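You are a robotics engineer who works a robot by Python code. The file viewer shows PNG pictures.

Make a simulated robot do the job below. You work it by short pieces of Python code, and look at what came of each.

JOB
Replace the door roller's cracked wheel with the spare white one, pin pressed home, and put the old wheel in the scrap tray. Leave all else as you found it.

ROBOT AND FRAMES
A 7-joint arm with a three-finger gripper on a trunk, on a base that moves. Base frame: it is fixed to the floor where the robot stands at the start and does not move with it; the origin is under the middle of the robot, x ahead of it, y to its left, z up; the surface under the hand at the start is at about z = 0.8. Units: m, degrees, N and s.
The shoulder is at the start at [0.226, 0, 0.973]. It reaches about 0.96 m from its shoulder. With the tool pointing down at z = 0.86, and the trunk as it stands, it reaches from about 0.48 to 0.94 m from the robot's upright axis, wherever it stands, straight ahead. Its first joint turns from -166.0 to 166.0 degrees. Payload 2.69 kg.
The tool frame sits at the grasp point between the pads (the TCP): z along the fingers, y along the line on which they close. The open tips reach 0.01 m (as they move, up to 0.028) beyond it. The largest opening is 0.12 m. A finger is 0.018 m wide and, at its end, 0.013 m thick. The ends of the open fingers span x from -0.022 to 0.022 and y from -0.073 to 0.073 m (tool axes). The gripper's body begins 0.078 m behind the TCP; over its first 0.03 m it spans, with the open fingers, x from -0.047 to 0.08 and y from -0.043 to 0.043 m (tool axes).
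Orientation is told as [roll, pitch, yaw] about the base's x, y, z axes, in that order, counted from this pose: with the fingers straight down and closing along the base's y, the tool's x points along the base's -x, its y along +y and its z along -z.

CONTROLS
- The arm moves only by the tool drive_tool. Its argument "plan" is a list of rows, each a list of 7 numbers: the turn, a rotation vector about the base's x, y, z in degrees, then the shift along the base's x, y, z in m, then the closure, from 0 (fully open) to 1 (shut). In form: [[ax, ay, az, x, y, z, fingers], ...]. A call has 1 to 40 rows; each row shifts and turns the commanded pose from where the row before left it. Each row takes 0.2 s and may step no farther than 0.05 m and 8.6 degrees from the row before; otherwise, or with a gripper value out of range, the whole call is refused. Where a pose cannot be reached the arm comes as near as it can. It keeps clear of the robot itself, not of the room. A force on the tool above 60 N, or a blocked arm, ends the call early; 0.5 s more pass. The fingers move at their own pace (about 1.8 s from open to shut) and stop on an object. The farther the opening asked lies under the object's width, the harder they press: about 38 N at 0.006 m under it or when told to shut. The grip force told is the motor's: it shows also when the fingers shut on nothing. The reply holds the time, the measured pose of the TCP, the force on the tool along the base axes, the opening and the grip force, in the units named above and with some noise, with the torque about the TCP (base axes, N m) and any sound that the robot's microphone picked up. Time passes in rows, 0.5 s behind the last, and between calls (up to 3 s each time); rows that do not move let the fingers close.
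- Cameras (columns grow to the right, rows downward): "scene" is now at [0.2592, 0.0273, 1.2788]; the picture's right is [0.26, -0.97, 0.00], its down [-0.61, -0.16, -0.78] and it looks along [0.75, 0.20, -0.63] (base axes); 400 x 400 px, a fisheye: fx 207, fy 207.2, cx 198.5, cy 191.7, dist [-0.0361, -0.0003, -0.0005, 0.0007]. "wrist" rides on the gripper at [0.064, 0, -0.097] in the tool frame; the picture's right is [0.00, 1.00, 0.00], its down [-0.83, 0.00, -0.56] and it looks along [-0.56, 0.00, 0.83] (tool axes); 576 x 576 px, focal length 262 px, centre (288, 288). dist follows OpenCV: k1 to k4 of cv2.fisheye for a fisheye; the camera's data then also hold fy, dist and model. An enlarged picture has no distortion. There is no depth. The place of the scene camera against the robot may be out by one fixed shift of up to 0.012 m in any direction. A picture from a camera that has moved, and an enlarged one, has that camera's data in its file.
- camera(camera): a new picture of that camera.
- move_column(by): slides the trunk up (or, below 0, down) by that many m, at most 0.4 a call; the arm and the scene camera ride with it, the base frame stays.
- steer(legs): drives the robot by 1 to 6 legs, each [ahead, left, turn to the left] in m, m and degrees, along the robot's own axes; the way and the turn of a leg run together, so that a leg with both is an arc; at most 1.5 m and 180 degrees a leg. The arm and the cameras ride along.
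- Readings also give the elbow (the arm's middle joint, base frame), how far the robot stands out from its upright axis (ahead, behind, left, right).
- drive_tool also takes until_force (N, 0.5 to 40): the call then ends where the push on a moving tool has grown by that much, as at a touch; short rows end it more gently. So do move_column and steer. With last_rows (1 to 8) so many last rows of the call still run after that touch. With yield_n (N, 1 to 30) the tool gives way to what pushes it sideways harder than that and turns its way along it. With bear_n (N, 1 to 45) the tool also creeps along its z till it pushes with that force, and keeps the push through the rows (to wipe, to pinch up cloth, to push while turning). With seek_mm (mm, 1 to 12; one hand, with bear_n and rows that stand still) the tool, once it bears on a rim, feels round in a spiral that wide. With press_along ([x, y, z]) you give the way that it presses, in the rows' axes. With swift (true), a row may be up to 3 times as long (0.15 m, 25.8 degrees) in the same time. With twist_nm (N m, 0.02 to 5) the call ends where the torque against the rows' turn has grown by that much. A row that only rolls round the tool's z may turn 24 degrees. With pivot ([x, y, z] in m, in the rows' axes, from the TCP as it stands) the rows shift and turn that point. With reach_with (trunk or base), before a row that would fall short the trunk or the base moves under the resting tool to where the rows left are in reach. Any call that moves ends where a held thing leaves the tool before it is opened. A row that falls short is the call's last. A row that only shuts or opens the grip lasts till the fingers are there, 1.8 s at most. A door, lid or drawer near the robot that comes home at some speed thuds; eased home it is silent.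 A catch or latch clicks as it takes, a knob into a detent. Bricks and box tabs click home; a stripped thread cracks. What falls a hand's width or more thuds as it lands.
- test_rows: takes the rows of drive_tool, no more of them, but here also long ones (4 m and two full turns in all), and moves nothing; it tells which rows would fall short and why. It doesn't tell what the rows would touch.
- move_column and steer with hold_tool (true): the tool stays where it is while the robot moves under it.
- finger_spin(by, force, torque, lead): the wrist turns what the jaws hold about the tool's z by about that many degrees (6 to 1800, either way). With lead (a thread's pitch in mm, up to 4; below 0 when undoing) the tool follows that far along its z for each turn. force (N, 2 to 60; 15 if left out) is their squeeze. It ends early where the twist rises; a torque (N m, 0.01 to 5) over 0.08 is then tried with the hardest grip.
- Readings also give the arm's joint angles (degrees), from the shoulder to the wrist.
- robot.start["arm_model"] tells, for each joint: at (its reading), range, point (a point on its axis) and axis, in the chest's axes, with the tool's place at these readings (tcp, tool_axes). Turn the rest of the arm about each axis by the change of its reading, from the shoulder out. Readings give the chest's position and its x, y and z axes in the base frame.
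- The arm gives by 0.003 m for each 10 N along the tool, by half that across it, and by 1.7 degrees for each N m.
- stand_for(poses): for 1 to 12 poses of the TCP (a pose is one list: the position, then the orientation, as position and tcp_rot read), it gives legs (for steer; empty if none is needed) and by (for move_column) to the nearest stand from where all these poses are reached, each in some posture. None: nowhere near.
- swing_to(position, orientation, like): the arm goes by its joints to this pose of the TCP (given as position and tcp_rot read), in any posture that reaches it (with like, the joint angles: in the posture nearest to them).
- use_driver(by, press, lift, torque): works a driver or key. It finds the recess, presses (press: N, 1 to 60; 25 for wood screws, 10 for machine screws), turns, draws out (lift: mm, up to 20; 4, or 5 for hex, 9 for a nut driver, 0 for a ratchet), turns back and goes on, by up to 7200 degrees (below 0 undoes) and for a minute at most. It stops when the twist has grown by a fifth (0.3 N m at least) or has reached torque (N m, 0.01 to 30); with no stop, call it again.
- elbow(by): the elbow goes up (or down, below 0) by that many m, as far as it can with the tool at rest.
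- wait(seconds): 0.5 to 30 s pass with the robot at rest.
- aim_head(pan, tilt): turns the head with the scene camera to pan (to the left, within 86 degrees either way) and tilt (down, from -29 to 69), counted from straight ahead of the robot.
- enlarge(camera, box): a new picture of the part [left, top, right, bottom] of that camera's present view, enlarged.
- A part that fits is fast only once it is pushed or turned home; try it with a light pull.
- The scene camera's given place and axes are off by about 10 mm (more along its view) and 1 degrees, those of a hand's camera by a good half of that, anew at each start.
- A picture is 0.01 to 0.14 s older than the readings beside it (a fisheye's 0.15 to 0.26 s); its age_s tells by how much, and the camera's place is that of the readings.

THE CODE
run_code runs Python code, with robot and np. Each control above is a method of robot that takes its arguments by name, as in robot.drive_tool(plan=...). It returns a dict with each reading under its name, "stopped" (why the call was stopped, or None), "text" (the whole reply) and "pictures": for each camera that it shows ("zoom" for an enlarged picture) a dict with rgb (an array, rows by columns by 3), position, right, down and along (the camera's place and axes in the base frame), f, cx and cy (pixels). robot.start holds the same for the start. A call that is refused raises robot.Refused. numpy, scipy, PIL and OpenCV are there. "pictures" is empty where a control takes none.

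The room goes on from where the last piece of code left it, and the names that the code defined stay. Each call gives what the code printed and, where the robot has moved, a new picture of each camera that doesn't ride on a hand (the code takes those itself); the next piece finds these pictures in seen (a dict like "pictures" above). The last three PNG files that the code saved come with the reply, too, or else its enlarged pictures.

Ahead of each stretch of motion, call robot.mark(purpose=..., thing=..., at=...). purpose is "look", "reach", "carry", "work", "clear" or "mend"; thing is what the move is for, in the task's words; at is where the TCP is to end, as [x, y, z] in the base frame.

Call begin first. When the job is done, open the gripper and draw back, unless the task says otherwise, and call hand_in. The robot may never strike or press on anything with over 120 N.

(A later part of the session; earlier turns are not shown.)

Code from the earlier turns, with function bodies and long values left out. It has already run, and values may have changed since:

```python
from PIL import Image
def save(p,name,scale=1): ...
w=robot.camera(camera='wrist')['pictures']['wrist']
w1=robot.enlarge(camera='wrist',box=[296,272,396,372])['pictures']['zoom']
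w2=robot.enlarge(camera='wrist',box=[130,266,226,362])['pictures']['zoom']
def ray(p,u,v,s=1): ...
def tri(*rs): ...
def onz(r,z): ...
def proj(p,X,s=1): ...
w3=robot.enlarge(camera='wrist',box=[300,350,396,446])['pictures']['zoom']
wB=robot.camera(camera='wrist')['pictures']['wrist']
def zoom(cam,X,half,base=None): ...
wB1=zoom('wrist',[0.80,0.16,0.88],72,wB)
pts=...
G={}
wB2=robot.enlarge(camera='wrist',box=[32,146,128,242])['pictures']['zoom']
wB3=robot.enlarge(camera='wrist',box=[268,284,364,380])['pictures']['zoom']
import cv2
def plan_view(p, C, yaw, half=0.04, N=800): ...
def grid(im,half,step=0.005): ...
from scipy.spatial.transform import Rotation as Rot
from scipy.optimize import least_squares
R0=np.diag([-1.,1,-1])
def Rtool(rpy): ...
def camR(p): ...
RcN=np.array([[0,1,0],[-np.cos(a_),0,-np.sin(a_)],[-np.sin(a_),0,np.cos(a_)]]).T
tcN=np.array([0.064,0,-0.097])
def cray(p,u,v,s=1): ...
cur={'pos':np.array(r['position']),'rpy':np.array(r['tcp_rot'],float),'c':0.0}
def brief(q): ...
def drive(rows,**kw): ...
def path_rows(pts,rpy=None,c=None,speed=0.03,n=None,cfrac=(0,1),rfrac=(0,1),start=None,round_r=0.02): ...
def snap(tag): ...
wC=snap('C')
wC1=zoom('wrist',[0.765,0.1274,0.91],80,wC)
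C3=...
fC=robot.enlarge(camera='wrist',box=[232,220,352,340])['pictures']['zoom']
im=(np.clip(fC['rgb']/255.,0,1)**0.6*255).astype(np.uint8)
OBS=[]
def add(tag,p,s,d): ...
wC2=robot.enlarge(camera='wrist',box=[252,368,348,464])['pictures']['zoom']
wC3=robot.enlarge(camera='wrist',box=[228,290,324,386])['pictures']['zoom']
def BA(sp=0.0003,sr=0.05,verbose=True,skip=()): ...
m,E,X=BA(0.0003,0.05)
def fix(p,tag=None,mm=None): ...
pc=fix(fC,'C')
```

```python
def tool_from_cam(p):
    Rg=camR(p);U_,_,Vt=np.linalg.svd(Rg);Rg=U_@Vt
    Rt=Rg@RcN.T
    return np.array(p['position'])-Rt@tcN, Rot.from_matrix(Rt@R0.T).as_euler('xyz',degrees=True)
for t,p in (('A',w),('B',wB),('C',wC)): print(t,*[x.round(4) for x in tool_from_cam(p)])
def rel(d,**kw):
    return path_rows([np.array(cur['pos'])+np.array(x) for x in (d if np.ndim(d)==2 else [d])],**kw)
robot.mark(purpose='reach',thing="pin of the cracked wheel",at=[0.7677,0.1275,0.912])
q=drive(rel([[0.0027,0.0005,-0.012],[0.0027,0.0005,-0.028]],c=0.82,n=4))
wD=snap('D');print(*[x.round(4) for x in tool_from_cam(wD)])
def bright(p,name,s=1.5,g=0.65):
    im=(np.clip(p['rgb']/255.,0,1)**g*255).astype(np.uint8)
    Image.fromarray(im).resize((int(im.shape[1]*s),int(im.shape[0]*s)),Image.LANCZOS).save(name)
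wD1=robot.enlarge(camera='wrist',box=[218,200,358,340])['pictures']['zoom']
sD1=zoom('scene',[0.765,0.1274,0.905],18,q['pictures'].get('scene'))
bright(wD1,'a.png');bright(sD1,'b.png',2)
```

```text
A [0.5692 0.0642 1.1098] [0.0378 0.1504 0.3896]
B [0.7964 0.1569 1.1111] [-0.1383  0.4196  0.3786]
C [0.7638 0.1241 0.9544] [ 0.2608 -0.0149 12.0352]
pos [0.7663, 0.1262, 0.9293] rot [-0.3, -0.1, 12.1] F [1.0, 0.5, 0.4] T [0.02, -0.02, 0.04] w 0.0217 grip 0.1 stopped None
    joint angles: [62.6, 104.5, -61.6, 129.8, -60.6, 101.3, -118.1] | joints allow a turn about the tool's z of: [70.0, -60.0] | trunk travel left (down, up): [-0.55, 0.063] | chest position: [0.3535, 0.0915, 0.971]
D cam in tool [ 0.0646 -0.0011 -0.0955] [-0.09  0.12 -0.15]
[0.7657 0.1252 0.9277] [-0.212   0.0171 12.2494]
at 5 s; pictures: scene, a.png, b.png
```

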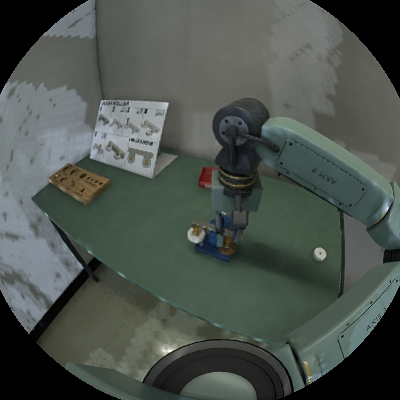

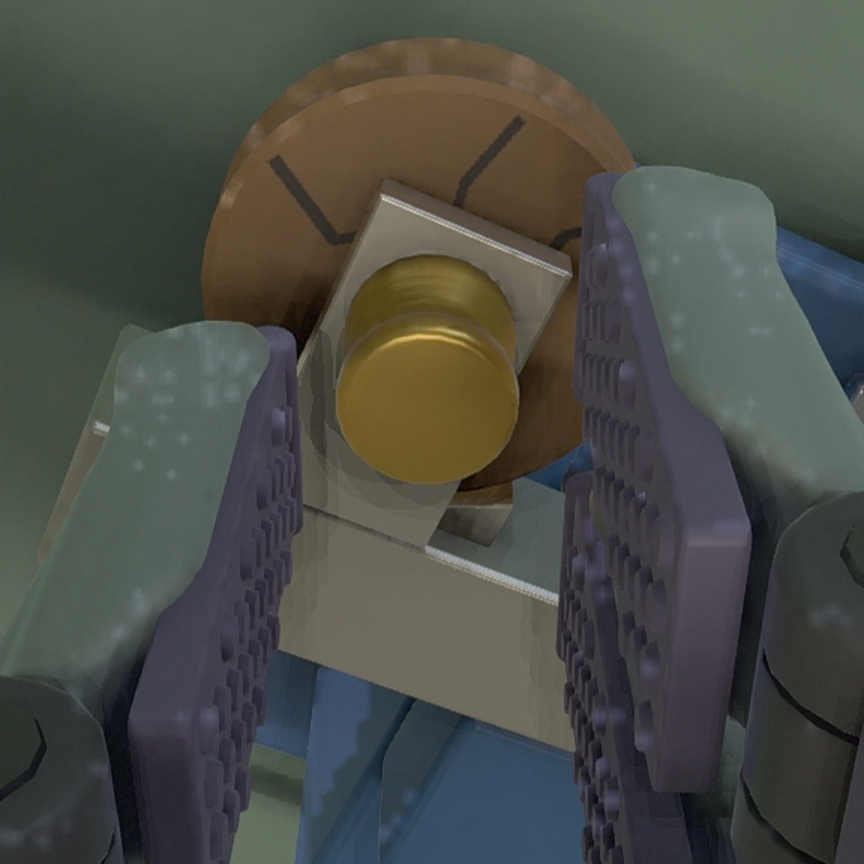

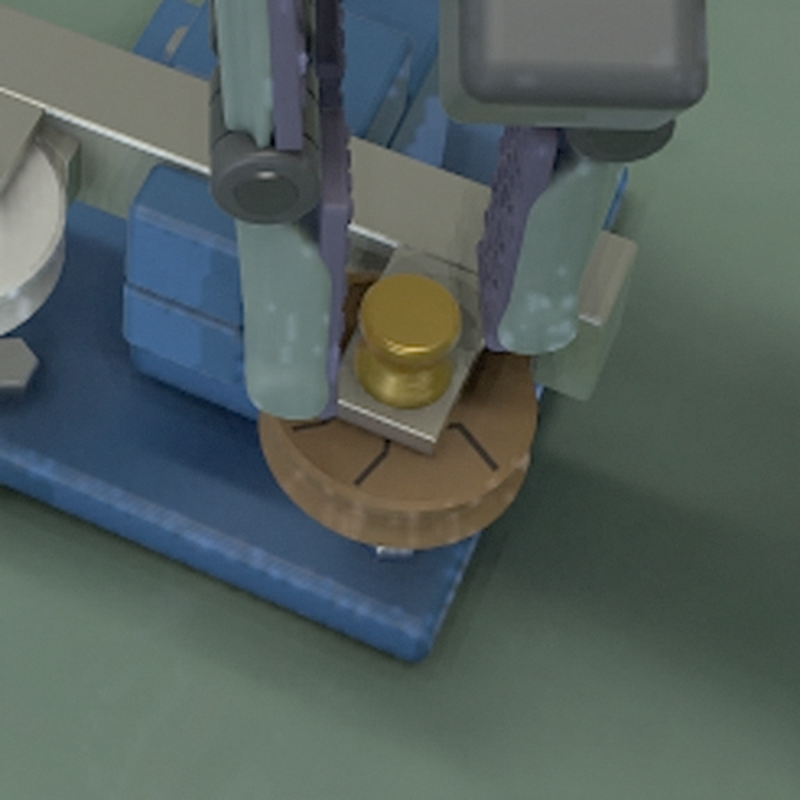

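```python
add('D',wD1,1.5,{'fork_c1':(381,196),'fork_c2':(571,274),'crack1':(273,158),'crack2':(521,120),'pin_top':(428,405)})
add('A',w1,1.5,{'pin_top':(287,417)});add('B',wB1,1.5,{'pin_top':(245,246)});add('C',wC1,1.5,{'pin_top':(407,436)})
m,E,X=BA(0.0003,0.05)
print(X['pin_top'].round(4),X['fork_c1'].round(4),X['crack2'].round(4))
pd_=fix(wD1,'D')
for z in (0.917,0.915,0.913):
    Q=[onz(ray(pd_,*uv,1.5),z) for uv in ((294,328),(303,530),(587,176),(572,394),(565,478),(555,655))]
    a=(Q[0]+Q[1])/2;b=(Q[2]+Q[3]+Q[4]+Q[5])/4
    print(z,'open',np.linalg.norm(a-b).round(4),'span',np.linalg.norm(Q[2]-Q[5]).round(4),'gap',np.linalg.norm(Q[3]-Q[4]).round(4),'centre',((a+b)/2).round(4),a.round(4),b.round(4))
```

```text
cost 14.9 n 57 mount t(cam) [-0.0014  0.0006  0.0005] tool [-0.0008 -0.0014  0.0001] rot [-0.75 -0.48 -0.38]
  A [-0.06 -0.02  0.03] [-0.04  0.03 -0.04]
  B [ 0.04  0.01 -0.13] [0.03 0.   0.02]
  C [-0.14  0.04  0.06] [ 0.01 -0.02  0.01]
  D [ 0.17 -0.03  0.03] [-0.   -0.01 -0.  ]
  big [('C', 'fork_c1', [-0.2, 0.6]), ('A', 'Rbl', [-1.1, -0.1])]
[0.7698 0.123  0.9089] [0.758  0.1162 0.8959] [0.7508 0.1266 0.8912]
0.917 open 0.0209 span 0.0428 gap 0.0075 centre [0.7677 0.1231 0.917 ] [0.7698 0.1129 0.917 ] [0.7656 0.1334 0.917 ]
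0.915 open 0.0213 span 0.0435 gap 0.0077 centre [0.7689 0.1234 0.915 ] [0.771  0.1129 0.915 ] [0.7667 0.1338 0.915 ]
0.913 open 0.0217 span 0.0443 gap 0.0078 centre [0.77   0.1236 0.913 ] [0.7722 0.113  0.913 ] [0.7678 0.1342 0.913 ]
at 5 s; pictures: none, as the robot has not moved
```

```python
robot.mark(purpose='reach',thing="pin of the cracked wheel",at=[0.7663,0.126,0.912])
c=0.82
rows=[[0,0,0,0,-0.0002,-0.005,c],[0,0,0,0,-0.0002,-0.005,c],[0,0,0,0,0,-0.004,c]]+[[0,0,0,0,0,-0.001,c]]*6
q=drive(rows,until_force=2.5)
wE=snap('E');print(*[x.round(4) for x in tool_from_cam(wE)])
wE1=robot.enlarge(camera='wrist',box=[218,200,358,340])['pictures']['zoom']
sE1=zoom('scene',[0.765,0.1274,0.90],18,q['pictures'].get('scene'))
bright(wE1,'a.png');bright(sE1,'b.png',2)
```

```text
pos [0.7666, 0.1271, 0.9152] rot [-0.3, -0.1, 12.1] F [-0.3, -0.4, 0.7] T [-0.02, -0.01, 0.04] w 0.0217 grip 0.1 stopped stopped in row 6: the force on the tool changed by as much as was asked; the commanded pose now lies on the row's line, as far along as the tool got
    joint angles: [62.7, 103.4, -63.3, 131.1, -62.3, 100.3, -117.8] | joints allow a turn about the tool's z of: [80.0, -60.0] | trunk travel left (down, up): [-0.548, 0.065] | chest position: [0.3535, 0.0915, 0.971] | stopped in row 6: the force on the tool changed by as much as was asked; the commanded pose now lies on the row's line, as far along as the tool got
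E cam in tool [ 0.0655 -0.0002 -0.0963] [-0.11  0.07 -0.1 ]
[0.765  0.1268 0.9144] [-0.193  -0.0262 12.2039]
at 7 s; pictures: scene, a.png, b.png
```

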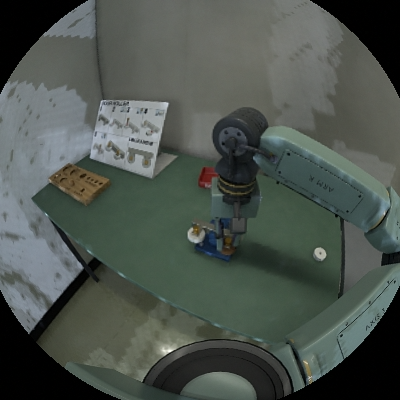

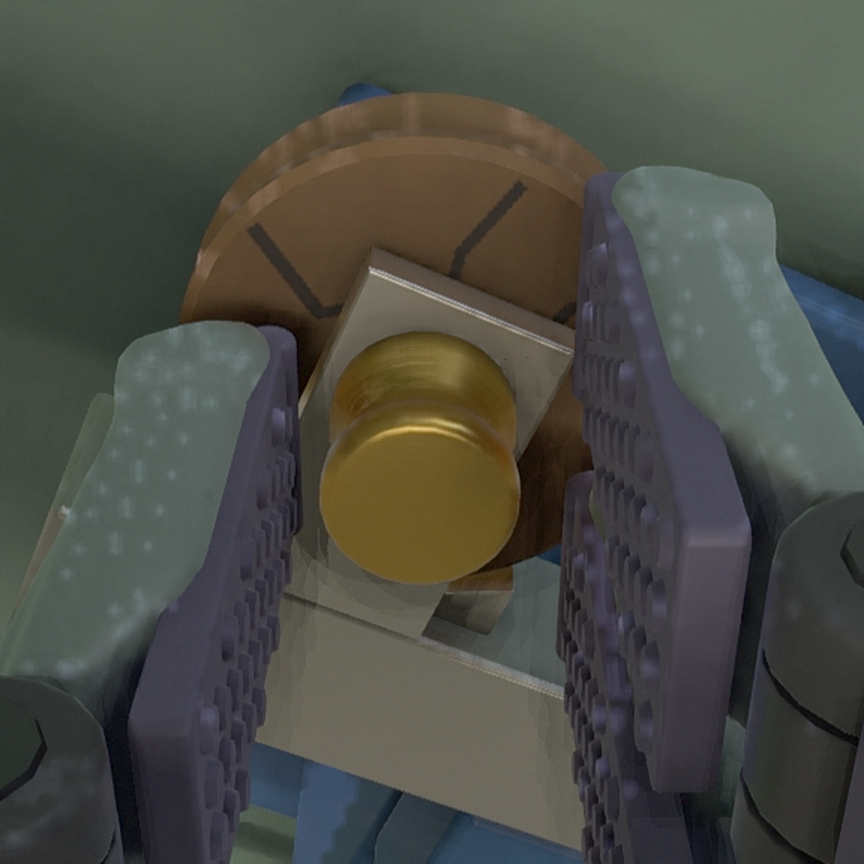

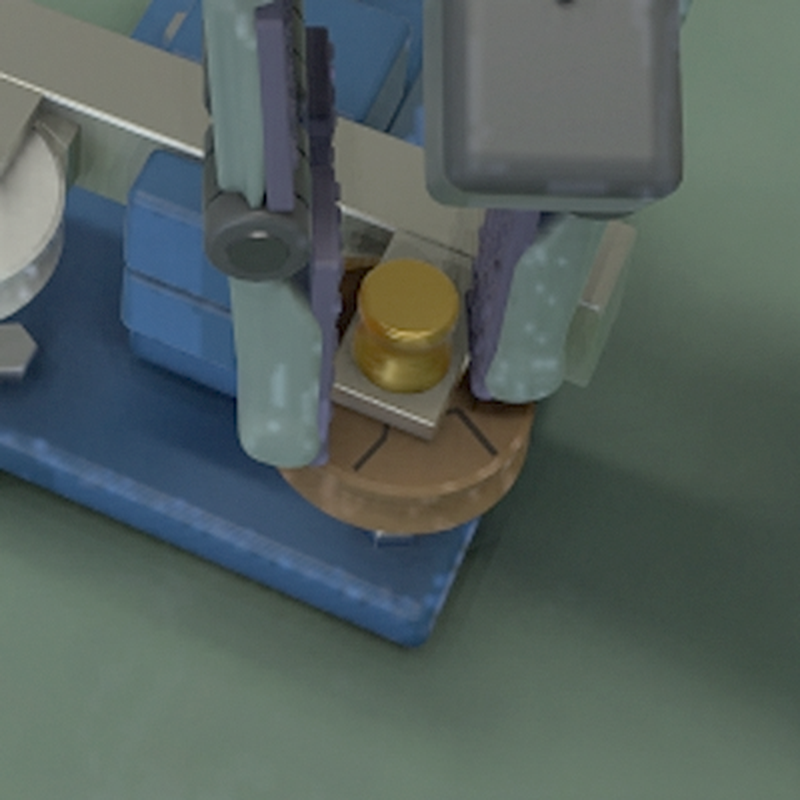

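```python
add('E',wE1,1.5,{'fork_c1':(369,267),'fork_c2':(574,351),'crack1':(252,227),'crack2':(524,185),'pin_top':(420,504)})
m,E,X=BA(0.001,0.1)
print(X['pin_top'].round(4),X['fork_c1'].round(4),X['crack2'].round(4))
def pnp(p,s,d,Xd,sp=0.01,sr=1.0):
    Rg=camR(p);U_,_,Vt=np.linalg.svd(Rg);Rg=U_@Vt
    def mk(x):
        o=dict(p);o['position']=np.array(p['position'])+x[:3];o['right'],o['down'],o['along']=(Rot.from_rotvec(x[3:]).as_matrix()@Rg).T;return o
    def f(x):
        o=mk(x);return np.r_[np.concatenate([(proj(o,Xd[k],s)-np.array(uv))/1.5 for k,uv in d.items()]),x[:3]/sp,x[3:]/np.radians(sr)]
    so=least_squares(f,np.zeros(6),x_scale=0.001)
    print('pnp',(so.x[:3]*1000).round(1),np.degrees(so.x[3:]).round(2),'max res px',np.abs(so.fun[:-6]*1.5).max().round(1))
    return mk(so.x)
sE=pnp(sE1,2,{'fork_c1':(434,425),'crack1':(495,455),'crack2':(356,469),'pin_top':(409,295)},X)
pe=fix(wE1,'E')
print('front finger tip corner',tri(ray(sE,328,463,2),ray(pe,587,176,1.5)))
print('thumb tip corner',tri(ray(sE,474,397,2),ray(pe,294,328,1.5)))
for z in (0.902,0.900,0.898):
    Q=[onz(ray(pe,*uv,1.5),z) for uv in ((294,328),(303,530),(587,176),(572,394),(565,478),(555,655))]
    a=(Q[0]+Q[1])/2;b=(Q[2]+Q[3]+Q[4]+Q[5])/4
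    print(z,'open',np.linalg.norm(a-b).round(4),'span',np.linalg.norm(Q[2]-Q[5]).round(4),'centre',((a+b)/2).round(4))
```

```text
cost 15.2 n 62 mount t(cam) [-0.001   0.0009  0.0008] tool [-0.0012 -0.001   0.0002] rot [-0.7  -0.27 -0.35]
  A [-0.03  0.05  0.45] [-0.07  0.05 -0.09]
  B [-0.11 -0.22 -0.5 ] [0.04 0.02 0.04]
  C [-0.48  0.36  0.39] [ 0.03 -0.08  0.03]
  D [0.08 0.45 0.2 ] [ 0.01 -0.    0.01]
  E [ 0.56 -0.73 -0.62] [-0.01 -0.01 -0.  ]
  big [('A', 'Rbl', [-0.9, -0.0])]
[0.7695 0.1243 0.9096] [0.7579 0.1176 0.8961] [0.7506 0.128  0.8916]
pnp [-1.9 -0.6 -7.5] [-0.13 -0.11 -0.1 ] max res px 1.9
front finger tip corner (array([0.7466, 0.1317, 0.8972]), [0.0, 0.0])
thumb tip corner (array([0.7641, 0.1127, 0.8965]), [0.0001, 0.0001])
0.902 open 0.0211 span 0.0431 centre [0.768  0.1249 0.902 ]
0.9 open 0.0215 span 0.0439 centre [0.7692 0.1252 0.9   ]
0.898 open 0.0219 span 0.0448 centre [0.7704 0.1254 0.898 ]
at 7 s; pictures: none, as the robot has not moved
```

```python
q=drive([[0,0,0,-0.0013,-0.001,0,0.84],[0,0,0,0,0,0,0.95],[0,0,0,0,0,0,0.95],[0,0,0,0,0,0,0.95]])
wF=snap('F');print(*[x.round(4) for x in tool_from_cam(wF)])
wF1=robot.enlarge(camera='wrist',box=[218,200,358,340])['pictures']['zoom']
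sF1=zoom('scene',[0.765,0.1274,0.90],18,q['pictures'].get('scene'))
bright(wF1,'a.png');bright(sF1,'b.png',2)
```

```text
pos [0.7657, 0.1264, 0.9148] rot [-0.3, -0.1, 12.1] F [-0.7, -0.4, -0.4] T [-0.05, -0.02, -0.01] w 0.014 grip 28.7 stopped None
    mean force: [-0.24, -1.34, 0.43] | joint angles: [63.0, 103.3, -63.1, 131.4, -62.2, 100.4, -117.8] | joints allow a turn about the tool's z of: [80.0, -60.0] | trunk travel left (down, up): [-0.548, 0.065] | chest position: [0.3535, 0.0914, 0.971]
F cam in tool [ 0.0641 -0.0016 -0.0957] [-0.07  0.11 -0.15]
[0.7657 0.1251 0.9134] [-2.28100e-01  5.80000e-03  1.22456e+01]
at 8 s; pictures: scene, a.png, b.png
```

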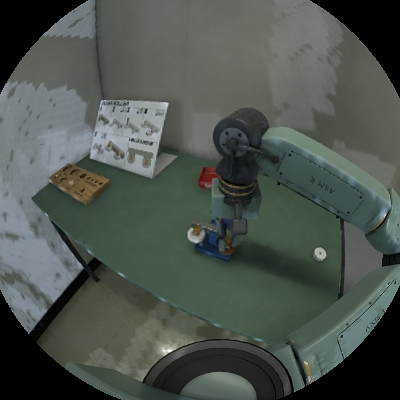

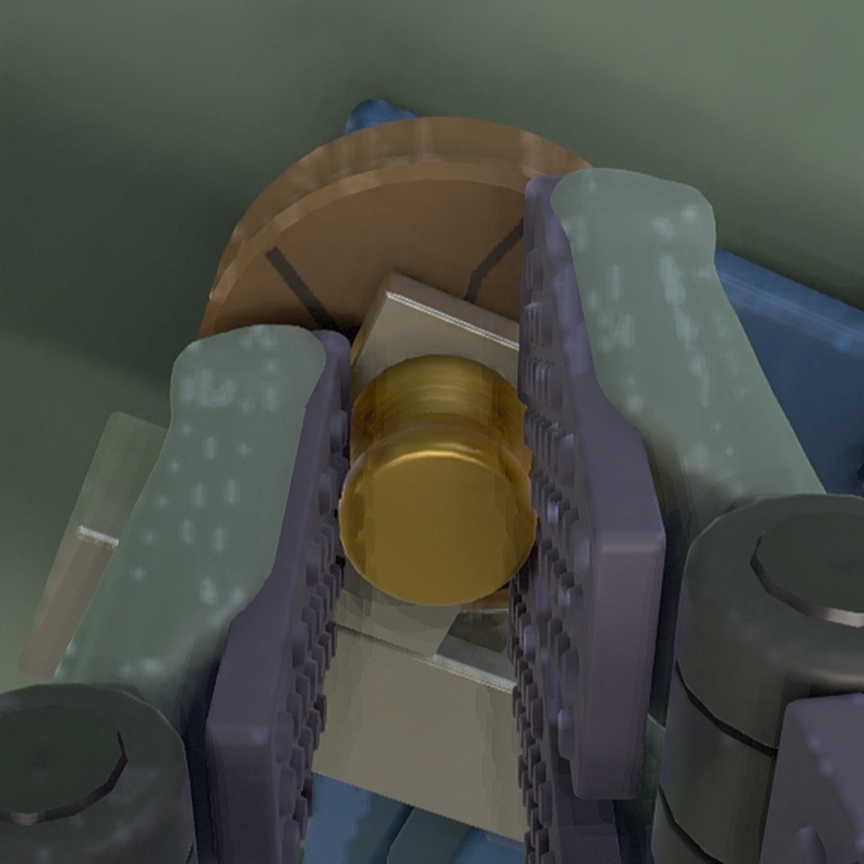

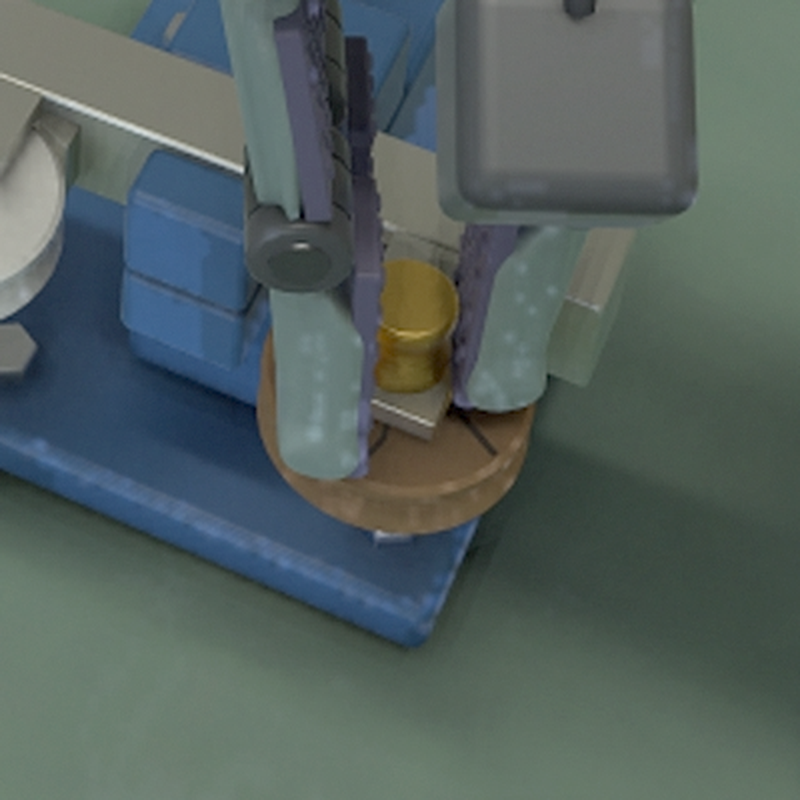

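```python
PIN_HOME=dict(q=q,cam=wF)
robot.mark(purpose='work',thing="pin: pull it out of the fork",at=[0.7657,0.1264,0.955])
rows=[[0,0,0,0,-0.0002,0.002,1]]+[[0,0,0,0,0,0.003,1]]*2+[[0,0,0,0,0,0.005,1]]*6+[[0,0,0,0,0,0.002,1]]
q=drive(rows,until_force=35)
wG=snap('G');print(*[x.round(4) for x in tool_from_cam(wG)])
wG1=robot.enlarge(camera='wrist',box=[218,180,358,320])['pictures']['zoom']
sG1=zoom('scene',[0.765,0.1274,0.912],22,q['pictures'].get('scene'))
bright(wG1,'a.png');bright(sG1,'b.png',2)
```

```text
pos [0.7641, 0.1258, 0.9546] rot [-0.3, -0.2, 12.1] F [0.0, -0.5, 0.0] T [0.03, -0.02, 0.02] w 0.014 grip 28.4 stopped None
    joint angles: [62.3, 105.8, -58.4, 127.4, -57.8, 103.7, -118.4] | joints allow a turn about the tool's z of: [60.0, -60.0] | trunk travel left (down, up): [-0.548, 0.065] | chest position: [0.3536, 0.0915, 0.971] | heard: pop
G cam in tool [ 0.0637 -0.0022 -0.0952] [ 0.08  0.13 -0.2 ]
[0.7647 0.1237 0.9527] [-0.3791 -0.0684 12.3032]
at 11 s; pictures: scene, a.png, b.png
```

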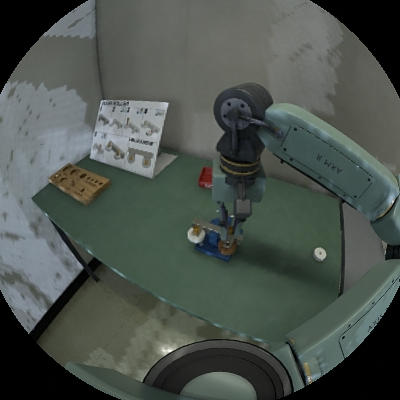

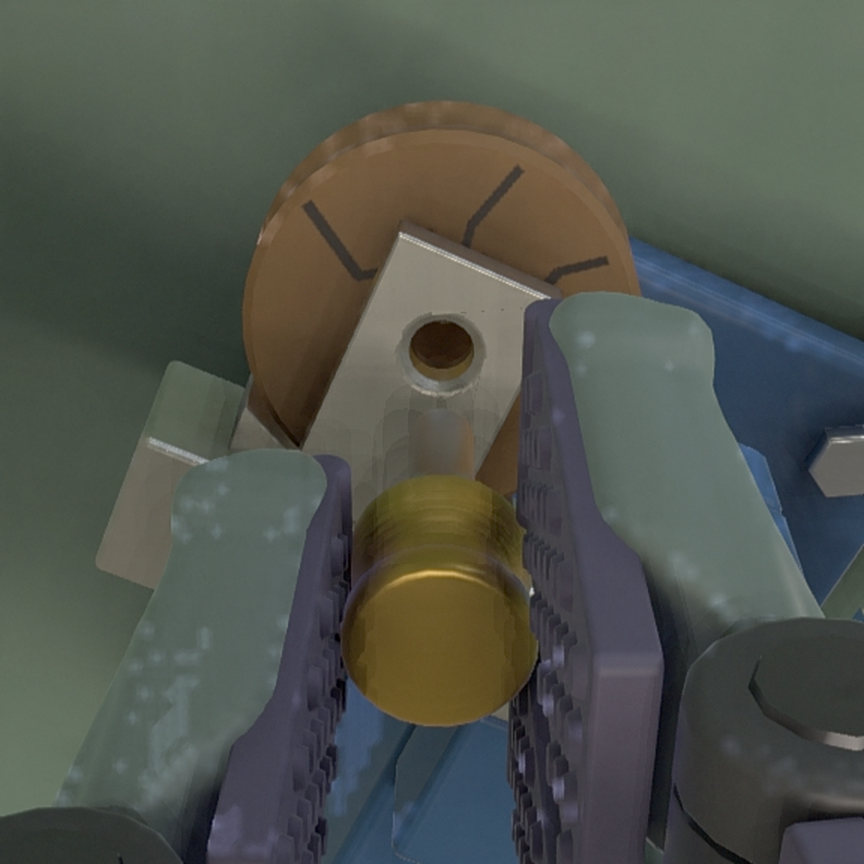

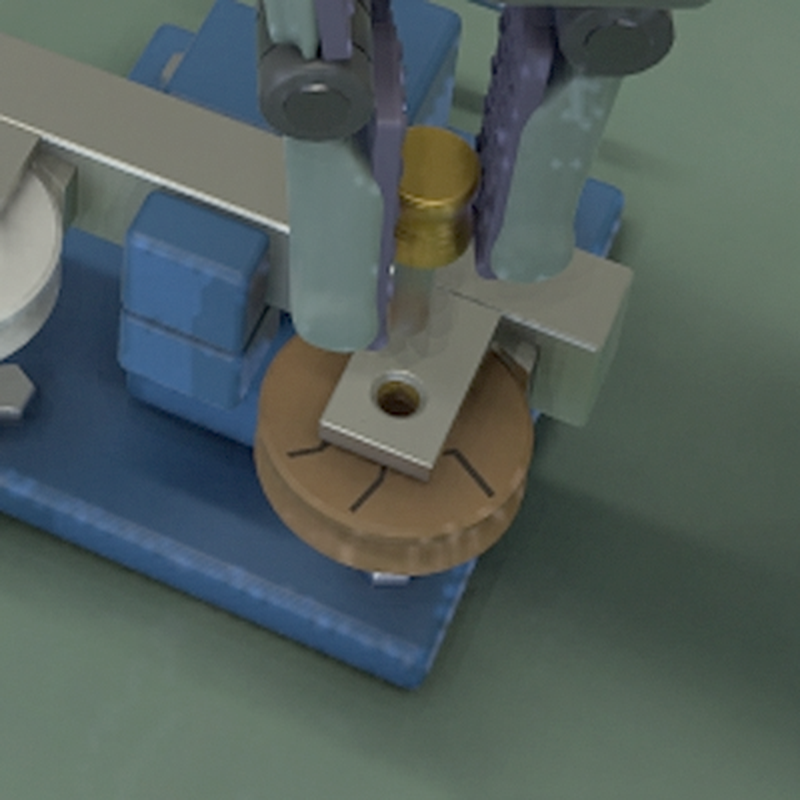

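```python
add('G',wG1,1.5,{'fork_c1':(399,234),'crack1':(307,204),'crack2':(520,168),'crack3':(607,260),'bar_FR':(148,441),'bar_BR':(95,567)})
m,E,X=BA(0.0007,0.1)
print(X['spare'].round(4), 'hole',onz(ray(fix(wG1,'G'),442,354,1.5),X['fork_c1'][2]))
rows=path_rows([[0.782,0.05,0.957],[0.836,-0.151,0.915],[0.836,-0.151,0.886]],rpy=[0,0,12],speed=0.04,round_r=0.04)
print(len(rows),robot.test_rows(plan=[[float(x) for x in r_] for r_ in rows])['text'])
robot.mark(purpose='carry',thing="pin: stand it in the spare wheel's bore for now",at=[0.836,-0.151,0.845])
q=drive(rows)
wH=snap('H');print(*[x.round(4) for x in tool_from_cam(wH)])
wH1=robot.enlarge(camera='wrist',box=[228,170,348,290])['pictures']['zoom']
sH1=zoom('scene',[0.838,-0.151,0.84],22,q['pictures'].get('scene'))
bright(wH1,'a.png');bright(sH1,'b.png',2)
```

```text
cost 19.2 n 68 mount t(cam) [-0.0013  0.0023  0.0015] tool [-0.0027 -0.0013 -0.0001] rot [-0.72 -0.23 -0.36]
  A [-0.04  0.01  0.25] [-0.08  0.05 -0.1 ]
  B [-0.03 -0.18 -0.34] [0.04 0.02 0.03]
  C [-0.31  0.12  0.21] [ 0.02 -0.07  0.03]
  D [0.18 0.18 0.13] [ 0.01 -0.01  0.01]
  E [ 0.55 -0.97 -0.47] [-0.03 -0.02 -0.  ]
  G [-0.27  0.58  0.13] [0.03 0.01 0.02]
  big [('C', 'fork_c1', [-0.2, 0.6]), ('A', 'Rbl', [-0.9, -0.0])]
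[ 0.8427 -0.1524  0.8199] hole [0.7712 0.1243 0.8961]
11 every row is in reach
pos [0.8383, -0.1503, 0.8868] rot [0.2, 0.0, 12.0] F [0.0, -0.7, 0.6] T [-0.04, 0.02, -0.01] w 0.014 grip 28.4 stopped None
    joint angles: [88.0, 101.8, -75.7, 108.2, -73.9, 99.5, -168.9] | joints allow a turn about the tool's z of: [100.0, 0.0] | trunk travel left (down, up): [-0.548, 0.065] | chest position: [0.3535, 0.0915, 0.9706]
H cam in tool [ 0.0645 -0.0025 -0.0962] [ 0.04  0.22 -0.27]
[ 0.8379 -0.1527  0.8858] [ 0.1646  0.2212 12.2702]
at 13 s; pictures: scene, a.png, b.png
```

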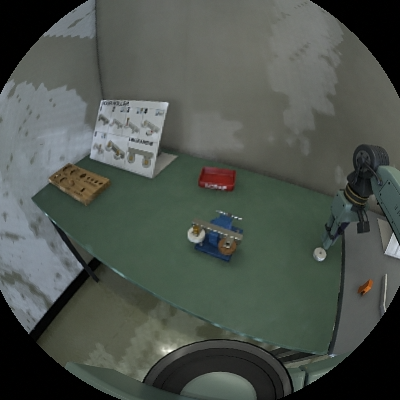

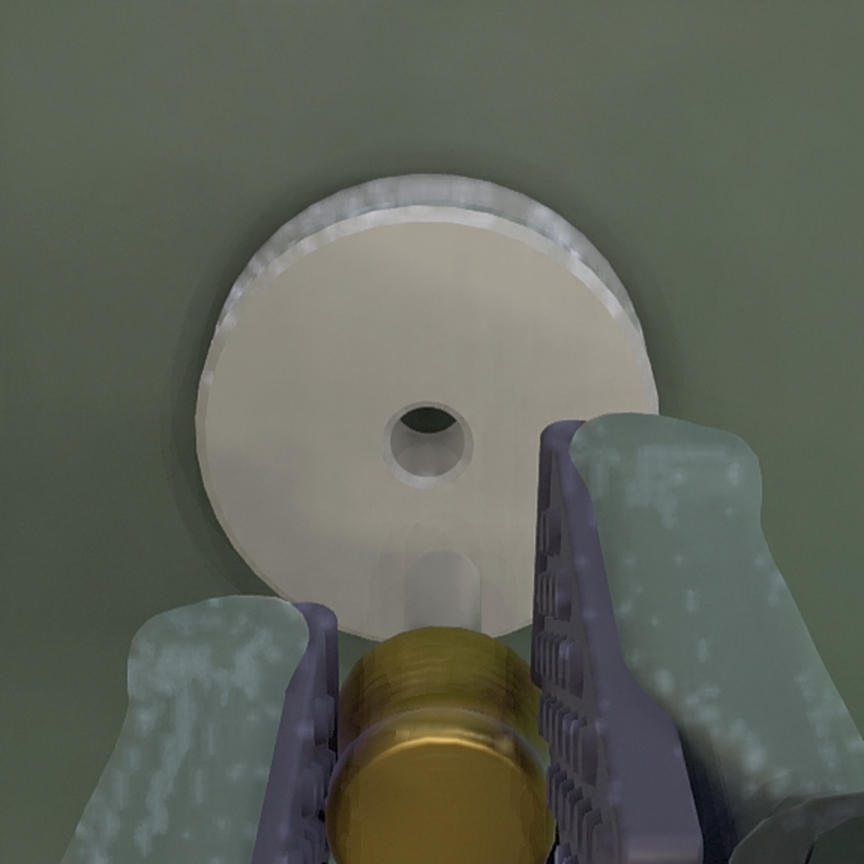

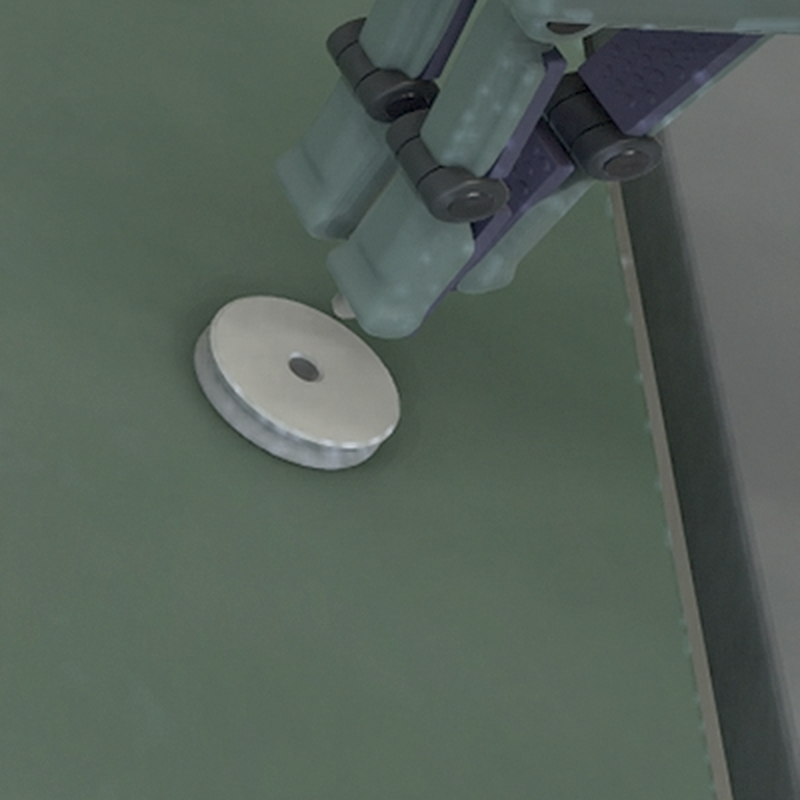

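```python
add('F',wF1,1.5,{'fork_c1':(388,293),'crack1':(271,250),'pin_top':(437,527),'bar_FR':(79,530),'bar_BR':(20,670)})
add('H',wH1,1.5,{'spare':(428,445)})
m,E,X=BA(0.0007,0.1)
print('spare',X['spare'].round(4),'pin',X['pin_top'].round(4))
pF=fix(wF1,'F');pH=fix(wH1,'H');pG=fix(wG1,'G')
def tocam(p,Xw): return camR(p).T@(np.array(Xw)-p['position'])
def fromcam(p,Xc): return camR(p)@np.array(Xc)+p['position']
PINc_top=tocam(pF,X['pin_top']);PINc_ax=camR(pF).T@np.array([0,0,-1.])
def overlay(p,name,circles=(),pts=(),s=1.5,g=0.65):
    im=(np.clip(p['rgb']/255.,0,1)**g*255).astype(np.uint8)
    im=np.array(Image.fromarray(im).resize((int(im.shape[1]*s),int(im.shape[0]*s)),Image.LANCZOS))
    for C,rad,col in circles:
        for t in np.linspace(0,2*np.pi,48,endpoint=False):
            u,v=proj(p,np.array(C)+rad*np.array([np.cos(t),np.sin(t),0]),s);cv2.circle(im,(int(round(u)),int(round(v))),1,col,-1)
    for P in pts:
        u,v=proj(p,P,s);cv2.drawMarker(im,(int(round(u)),int(round(v))),(255,0,0),cv2.MARKER_CROSS,12,1)
    Image.fromarray(im).save(name)
top=fromcam(pH,PINc_top);ax=camR(pH)@PINc_ax
print('pin top now',top.round(4),'axis',ax.round(4))
S=X['spare']
overlay(pH,'a.png',[(S,0.0202,(255,0,0)),(S-[0,0,0.0008],0.021,(0,255,0)),(S-[0,0,0.0112],0.021,(0,0,255)),(S,0.0041,(255,0,0)),(top+ax*0.0135,0.0072,(0,255,255)),(top+ax*0.034,0.003,(255,0,255))])
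top=fromcam(pG,PINc_top);ax=camR(pG)@PINc_ax
overlay(pG,'b.png',[(top,0.0068,(255,0,0)),(top+ax*0.0135,0.0072,(0,255,255)),(top+ax*0.034,0.003,(255,0,255)),([*X['pin_top'][:2],X['fork_c1'][2]],0.0042,(0,255,0))])
```

```text
cost 22.7 n 74 mount t(cam) [-0.0027  0.001   0.0009] tool [-0.0014 -0.0027  0.0002] rot [-0.88 -0.22 -0.52]
  A [-0.15 -0.19  0.21] [-0.09  0.06 -0.13]
  B [-0.02  0.08 -0.16] [ 0.05 -0.    0.05]
  C [0.02 0.26 0.24] [ 0.02 -0.06  0.02]
  D [0.46 0.29 0.22] [ 0.01 -0.02  0.01]
  E [ 0.89 -0.87 -0.4 ] [-0.02 -0.02 -0.01]
  F [-1.13 -0.84 -0.08] [-0.04  0.01  0.01]
  G [0.01 0.73 0.01] [0.03 0.   0.01]
  H [-0.22  0.18 -0.07] [0.01 0.01 0.01]
  big [('C', 'fork_c1', [-0.2, 0.7]), ('A', 'Rbl', [-0.8, -0.0])]
spare [ 0.8441 -0.155   0.819 ] pin [0.771  0.1228 0.9095]
pin top now [ 0.8441 -0.1539  0.8818] axis [-0.0052  0.0068 -1.    ]
at 13 s; pictures: a.png, b.png
```

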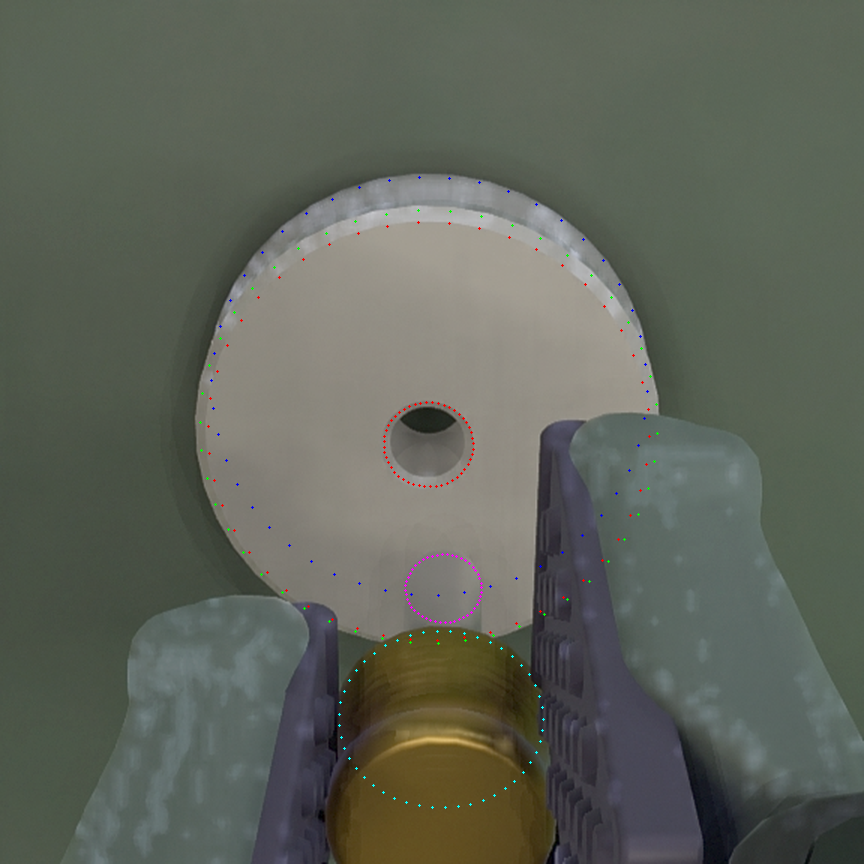

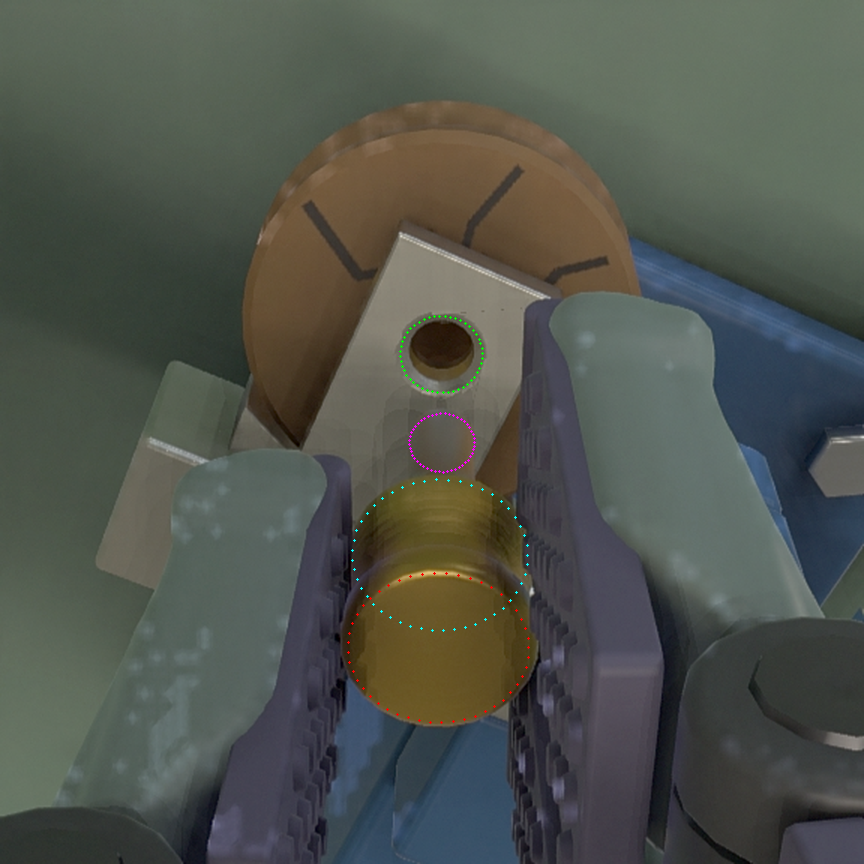

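```python
q=drive(rel([[0.0,-0.0013,-0.012],[0.0,-0.0013,-0.022]],n=4))
wI=snap('I');print(*[x.round(4) for x in tool_from_cam(wI)])
wI1=robot.enlarge(camera='wrist',box=[228,170,348,290])['pictures']['zoom']
sI1=zoom('scene',[0.838,-0.151,0.83],18,q['pictures'].get('scene'))
bright(wI1,'a.png');bright(sI1,'b.png',2)
```

```text
pos [0.8368, -0.152, 0.8647] rot [0.3, 0.0, 12.0] F [0.3, 1.2, 1.1] T [0.01, 0.03, -0.04] w 0.014 grip 28.4 stopped None
    joint angles: [88.5, 100.0, -77.7, 109.4, -76.1, 98.0, -168.9] | joints allow a turn about the tool's z of: [120.0, 0.0] | trunk travel left (down, up): [-0.548, 0.065] | chest position: [0.3536, 0.0915, 0.9706]
I cam in tool [ 0.0641 -0.0023 -0.0951] [-0.08  0.33 -0.35]
[ 0.8365 -0.1539  0.8624] [ 0.3763  0.3267 12.3507]
at 14 s; pictures: scene, a.png, b.png
```

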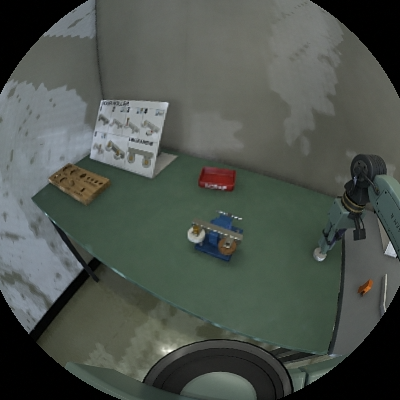

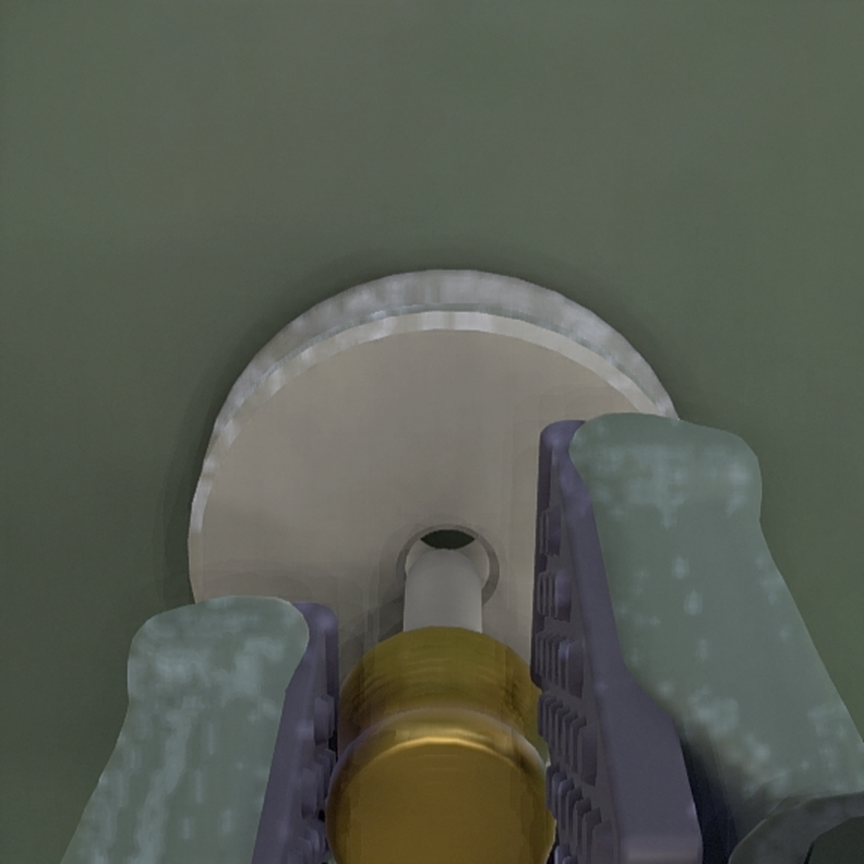

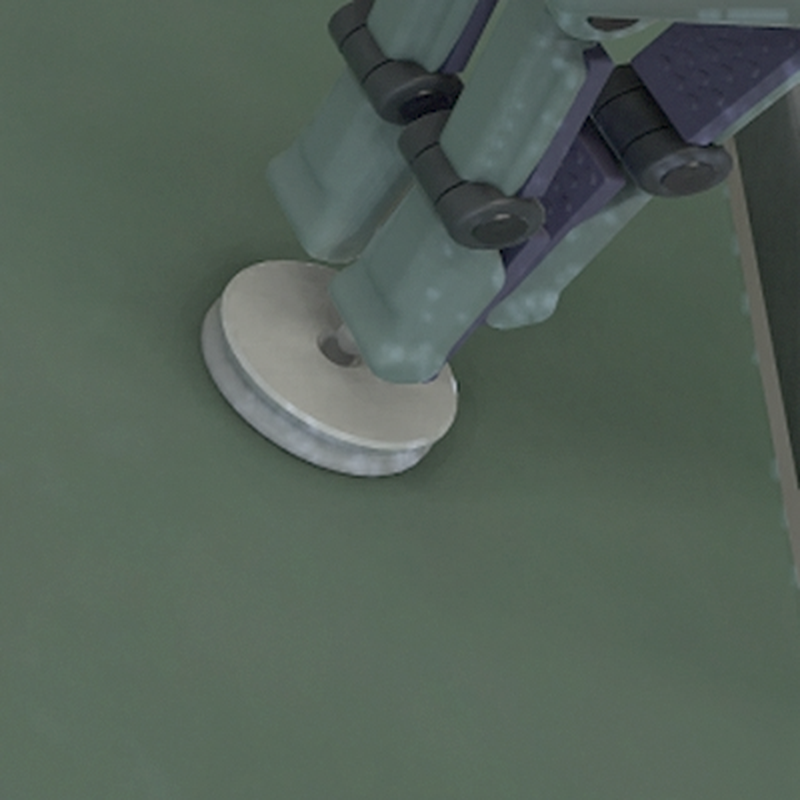

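```python
def fit_circles(p,s,items,x0,fixed=None):
    # items: list of (uv list, dz, radius); returns centre (top face) in p's frame
    def f(x):
        out=[]
        for uvs,dz,rad in items:
            for uv in uvs:
                o,d=ray(p,*uv,s);P=o+d*(x[2]+dz-o[2])/d[2];out.append(np.linalg.norm(P[:2]-x[:2])-rad)
        return np.array(out)*1000
    so=least_squares(f,x0,x_scale=0.001);return so.x,np.abs(so.fun).max().round(2)
def edge_fit(p,C,rad,angles,width=0.0007,s=1):
    # radial max-gradient edge points near a horizontal circle
    g=cv2.GaussianBlur(p['rgb'].astype(np.float32),(0,0),0.8);out=[]
    for t in np.radians(angles):
        rr=np.linspace(rad-width,rad+width,41)
        uv=np.array([proj(p,np.array(C)+x*np.array([np.cos(t),np.sin(t),0])) for x in rr]).astype(np.float32)
        val=cv2.remap(g,uv[None,:,0],uv[None,:,1],cv2.INTER_CUBIC)[0]
        gr=np.linalg.norm(np.gradient(val,axis=0),axis=1);i=gr.argmax();out.append(tuple(uv[i]))
    return out
add('I',wI1,1.5,{'spare':(448,573)})
m,E,X=BA(0.0007,0.1,verbose=False)
pF=fix(wF1,'F');pI=fix(wI1,'I');pH=fix(wH1,'H')
PINc_top=tocam(pF,X['pin_top']);PINc_ax=camR(pF).T@np.array([0,0,-1.])
top=fromcam(pI,PINc_top);ax=camR(pI)@PINc_ax;S=X['spare']
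print('spare',S.round(4),'tip',(top+ax*0.035).round(4))
# radius of the rim from the old wheel (view G) and the spare (views H, I), same silhouettes
pG=fix(wG1,'G')
for nm,p,uvs,z in (('old',pG,[(244,310),(260,240),(320,168),(440,129),(560,170),(625,245),(255,380)],X['crack2'][2]-0.001),
                   ('H',pH,[(196,420),(216,332),(300,240),(428,205),(560,243),(640,335),(658,405),(225,540),(290,600)],S[2]-0.001)):
    P=np.array([onz(ray(p,*uv,1.5),z) for uv in uvs])
    so=least_squares(lambda x:np.linalg.norm(P[:,:2]-x[:2],axis=1)-x[2],[*P[:,:2].mean(0),0.02],x_scale=0.001);print(nm,so.x.round(4),np.abs(so.fun).max().round(4))
overlay(pI,'a.png',[(S,0.0202,(255,0,0)),(S-[0,0,0.001],0.0212,(0,255,0)),(S,0.0041,(255,0,0)),(top+ax*0.0345,0.003,(255,0,255))])
```

```text
spare [ 0.844  -0.1542  0.8193] tip [ 0.8429 -0.1549  0.8237]
old [0.7708 0.1231 0.0207] 0.0002
H [ 0.8441 -0.1543  0.0214] 0.0004
at 14 s; pictures: a.png
```

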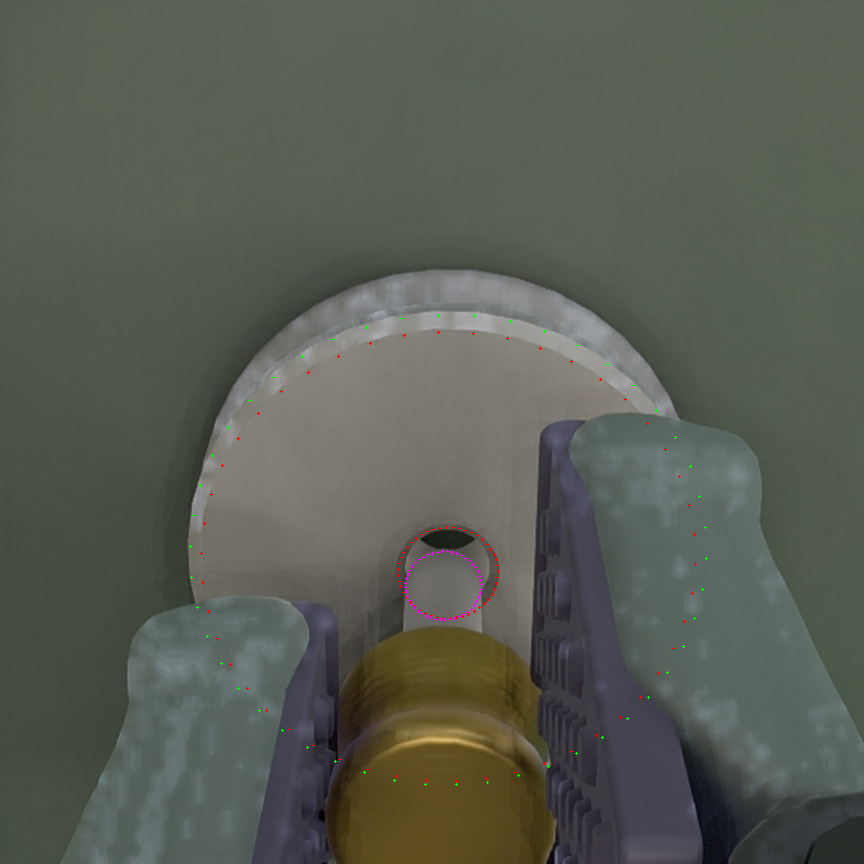

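```python
rows=[[0,0,0,0.0003,0.0005,-0.001,1]]+[[0,0,0,0,0,-0.003,1]]*3+[[0,0,0,0,0,-0.0012,1]]*8
q=drive(rows,until_force=3)
wJ=snap('J');print(*[x.round(4) for x in tool_from_cam(wJ)])
wJ1=robot.enlarge(camera='wrist',box=[228,190,348,310])['pictures']['zoom']
sJ1=zoom('scene',[0.838,-0.151,0.83],18,q['pictures'].get('scene'))
bright(wJ1,'a.png');bright(sJ1,'b.png',2)
```

```text
pos [0.8367, -0.1522, 0.8517] rot [0.3, 0.0, 12.0] F [0.4, -0.8, 0.1] T [-0.02, -0.01, 0.03] w 0.014 grip 28.0 stopped stopped in row 8: the force on the tool changed by as much as was asked; the commanded pose now lies on the row's line, as far along as the tool got
    joint angles: [88.6, 99.1, -78.8, 110.1, -77.2, 97.2, -168.7] | joints allow a turn about the tool's z of: [140.0, 0.0] | trunk travel left (down, up): [-0.548, 0.065] | chest position: [0.3535, 0.0915, 0.9706] | stopped in row 8: the force on the tool changed by as much as was asked; the commanded pose now lies on the row's line, as far along as the tool got
J cam in tool [ 0.0639 -0.0015 -0.0962] [-0.05  0.26 -0.31]
[ 0.8366 -0.1533  0.8506] [ 0.3534  0.2602 12.3073]
at 17 s; pictures: scene, a.png, b.png
```

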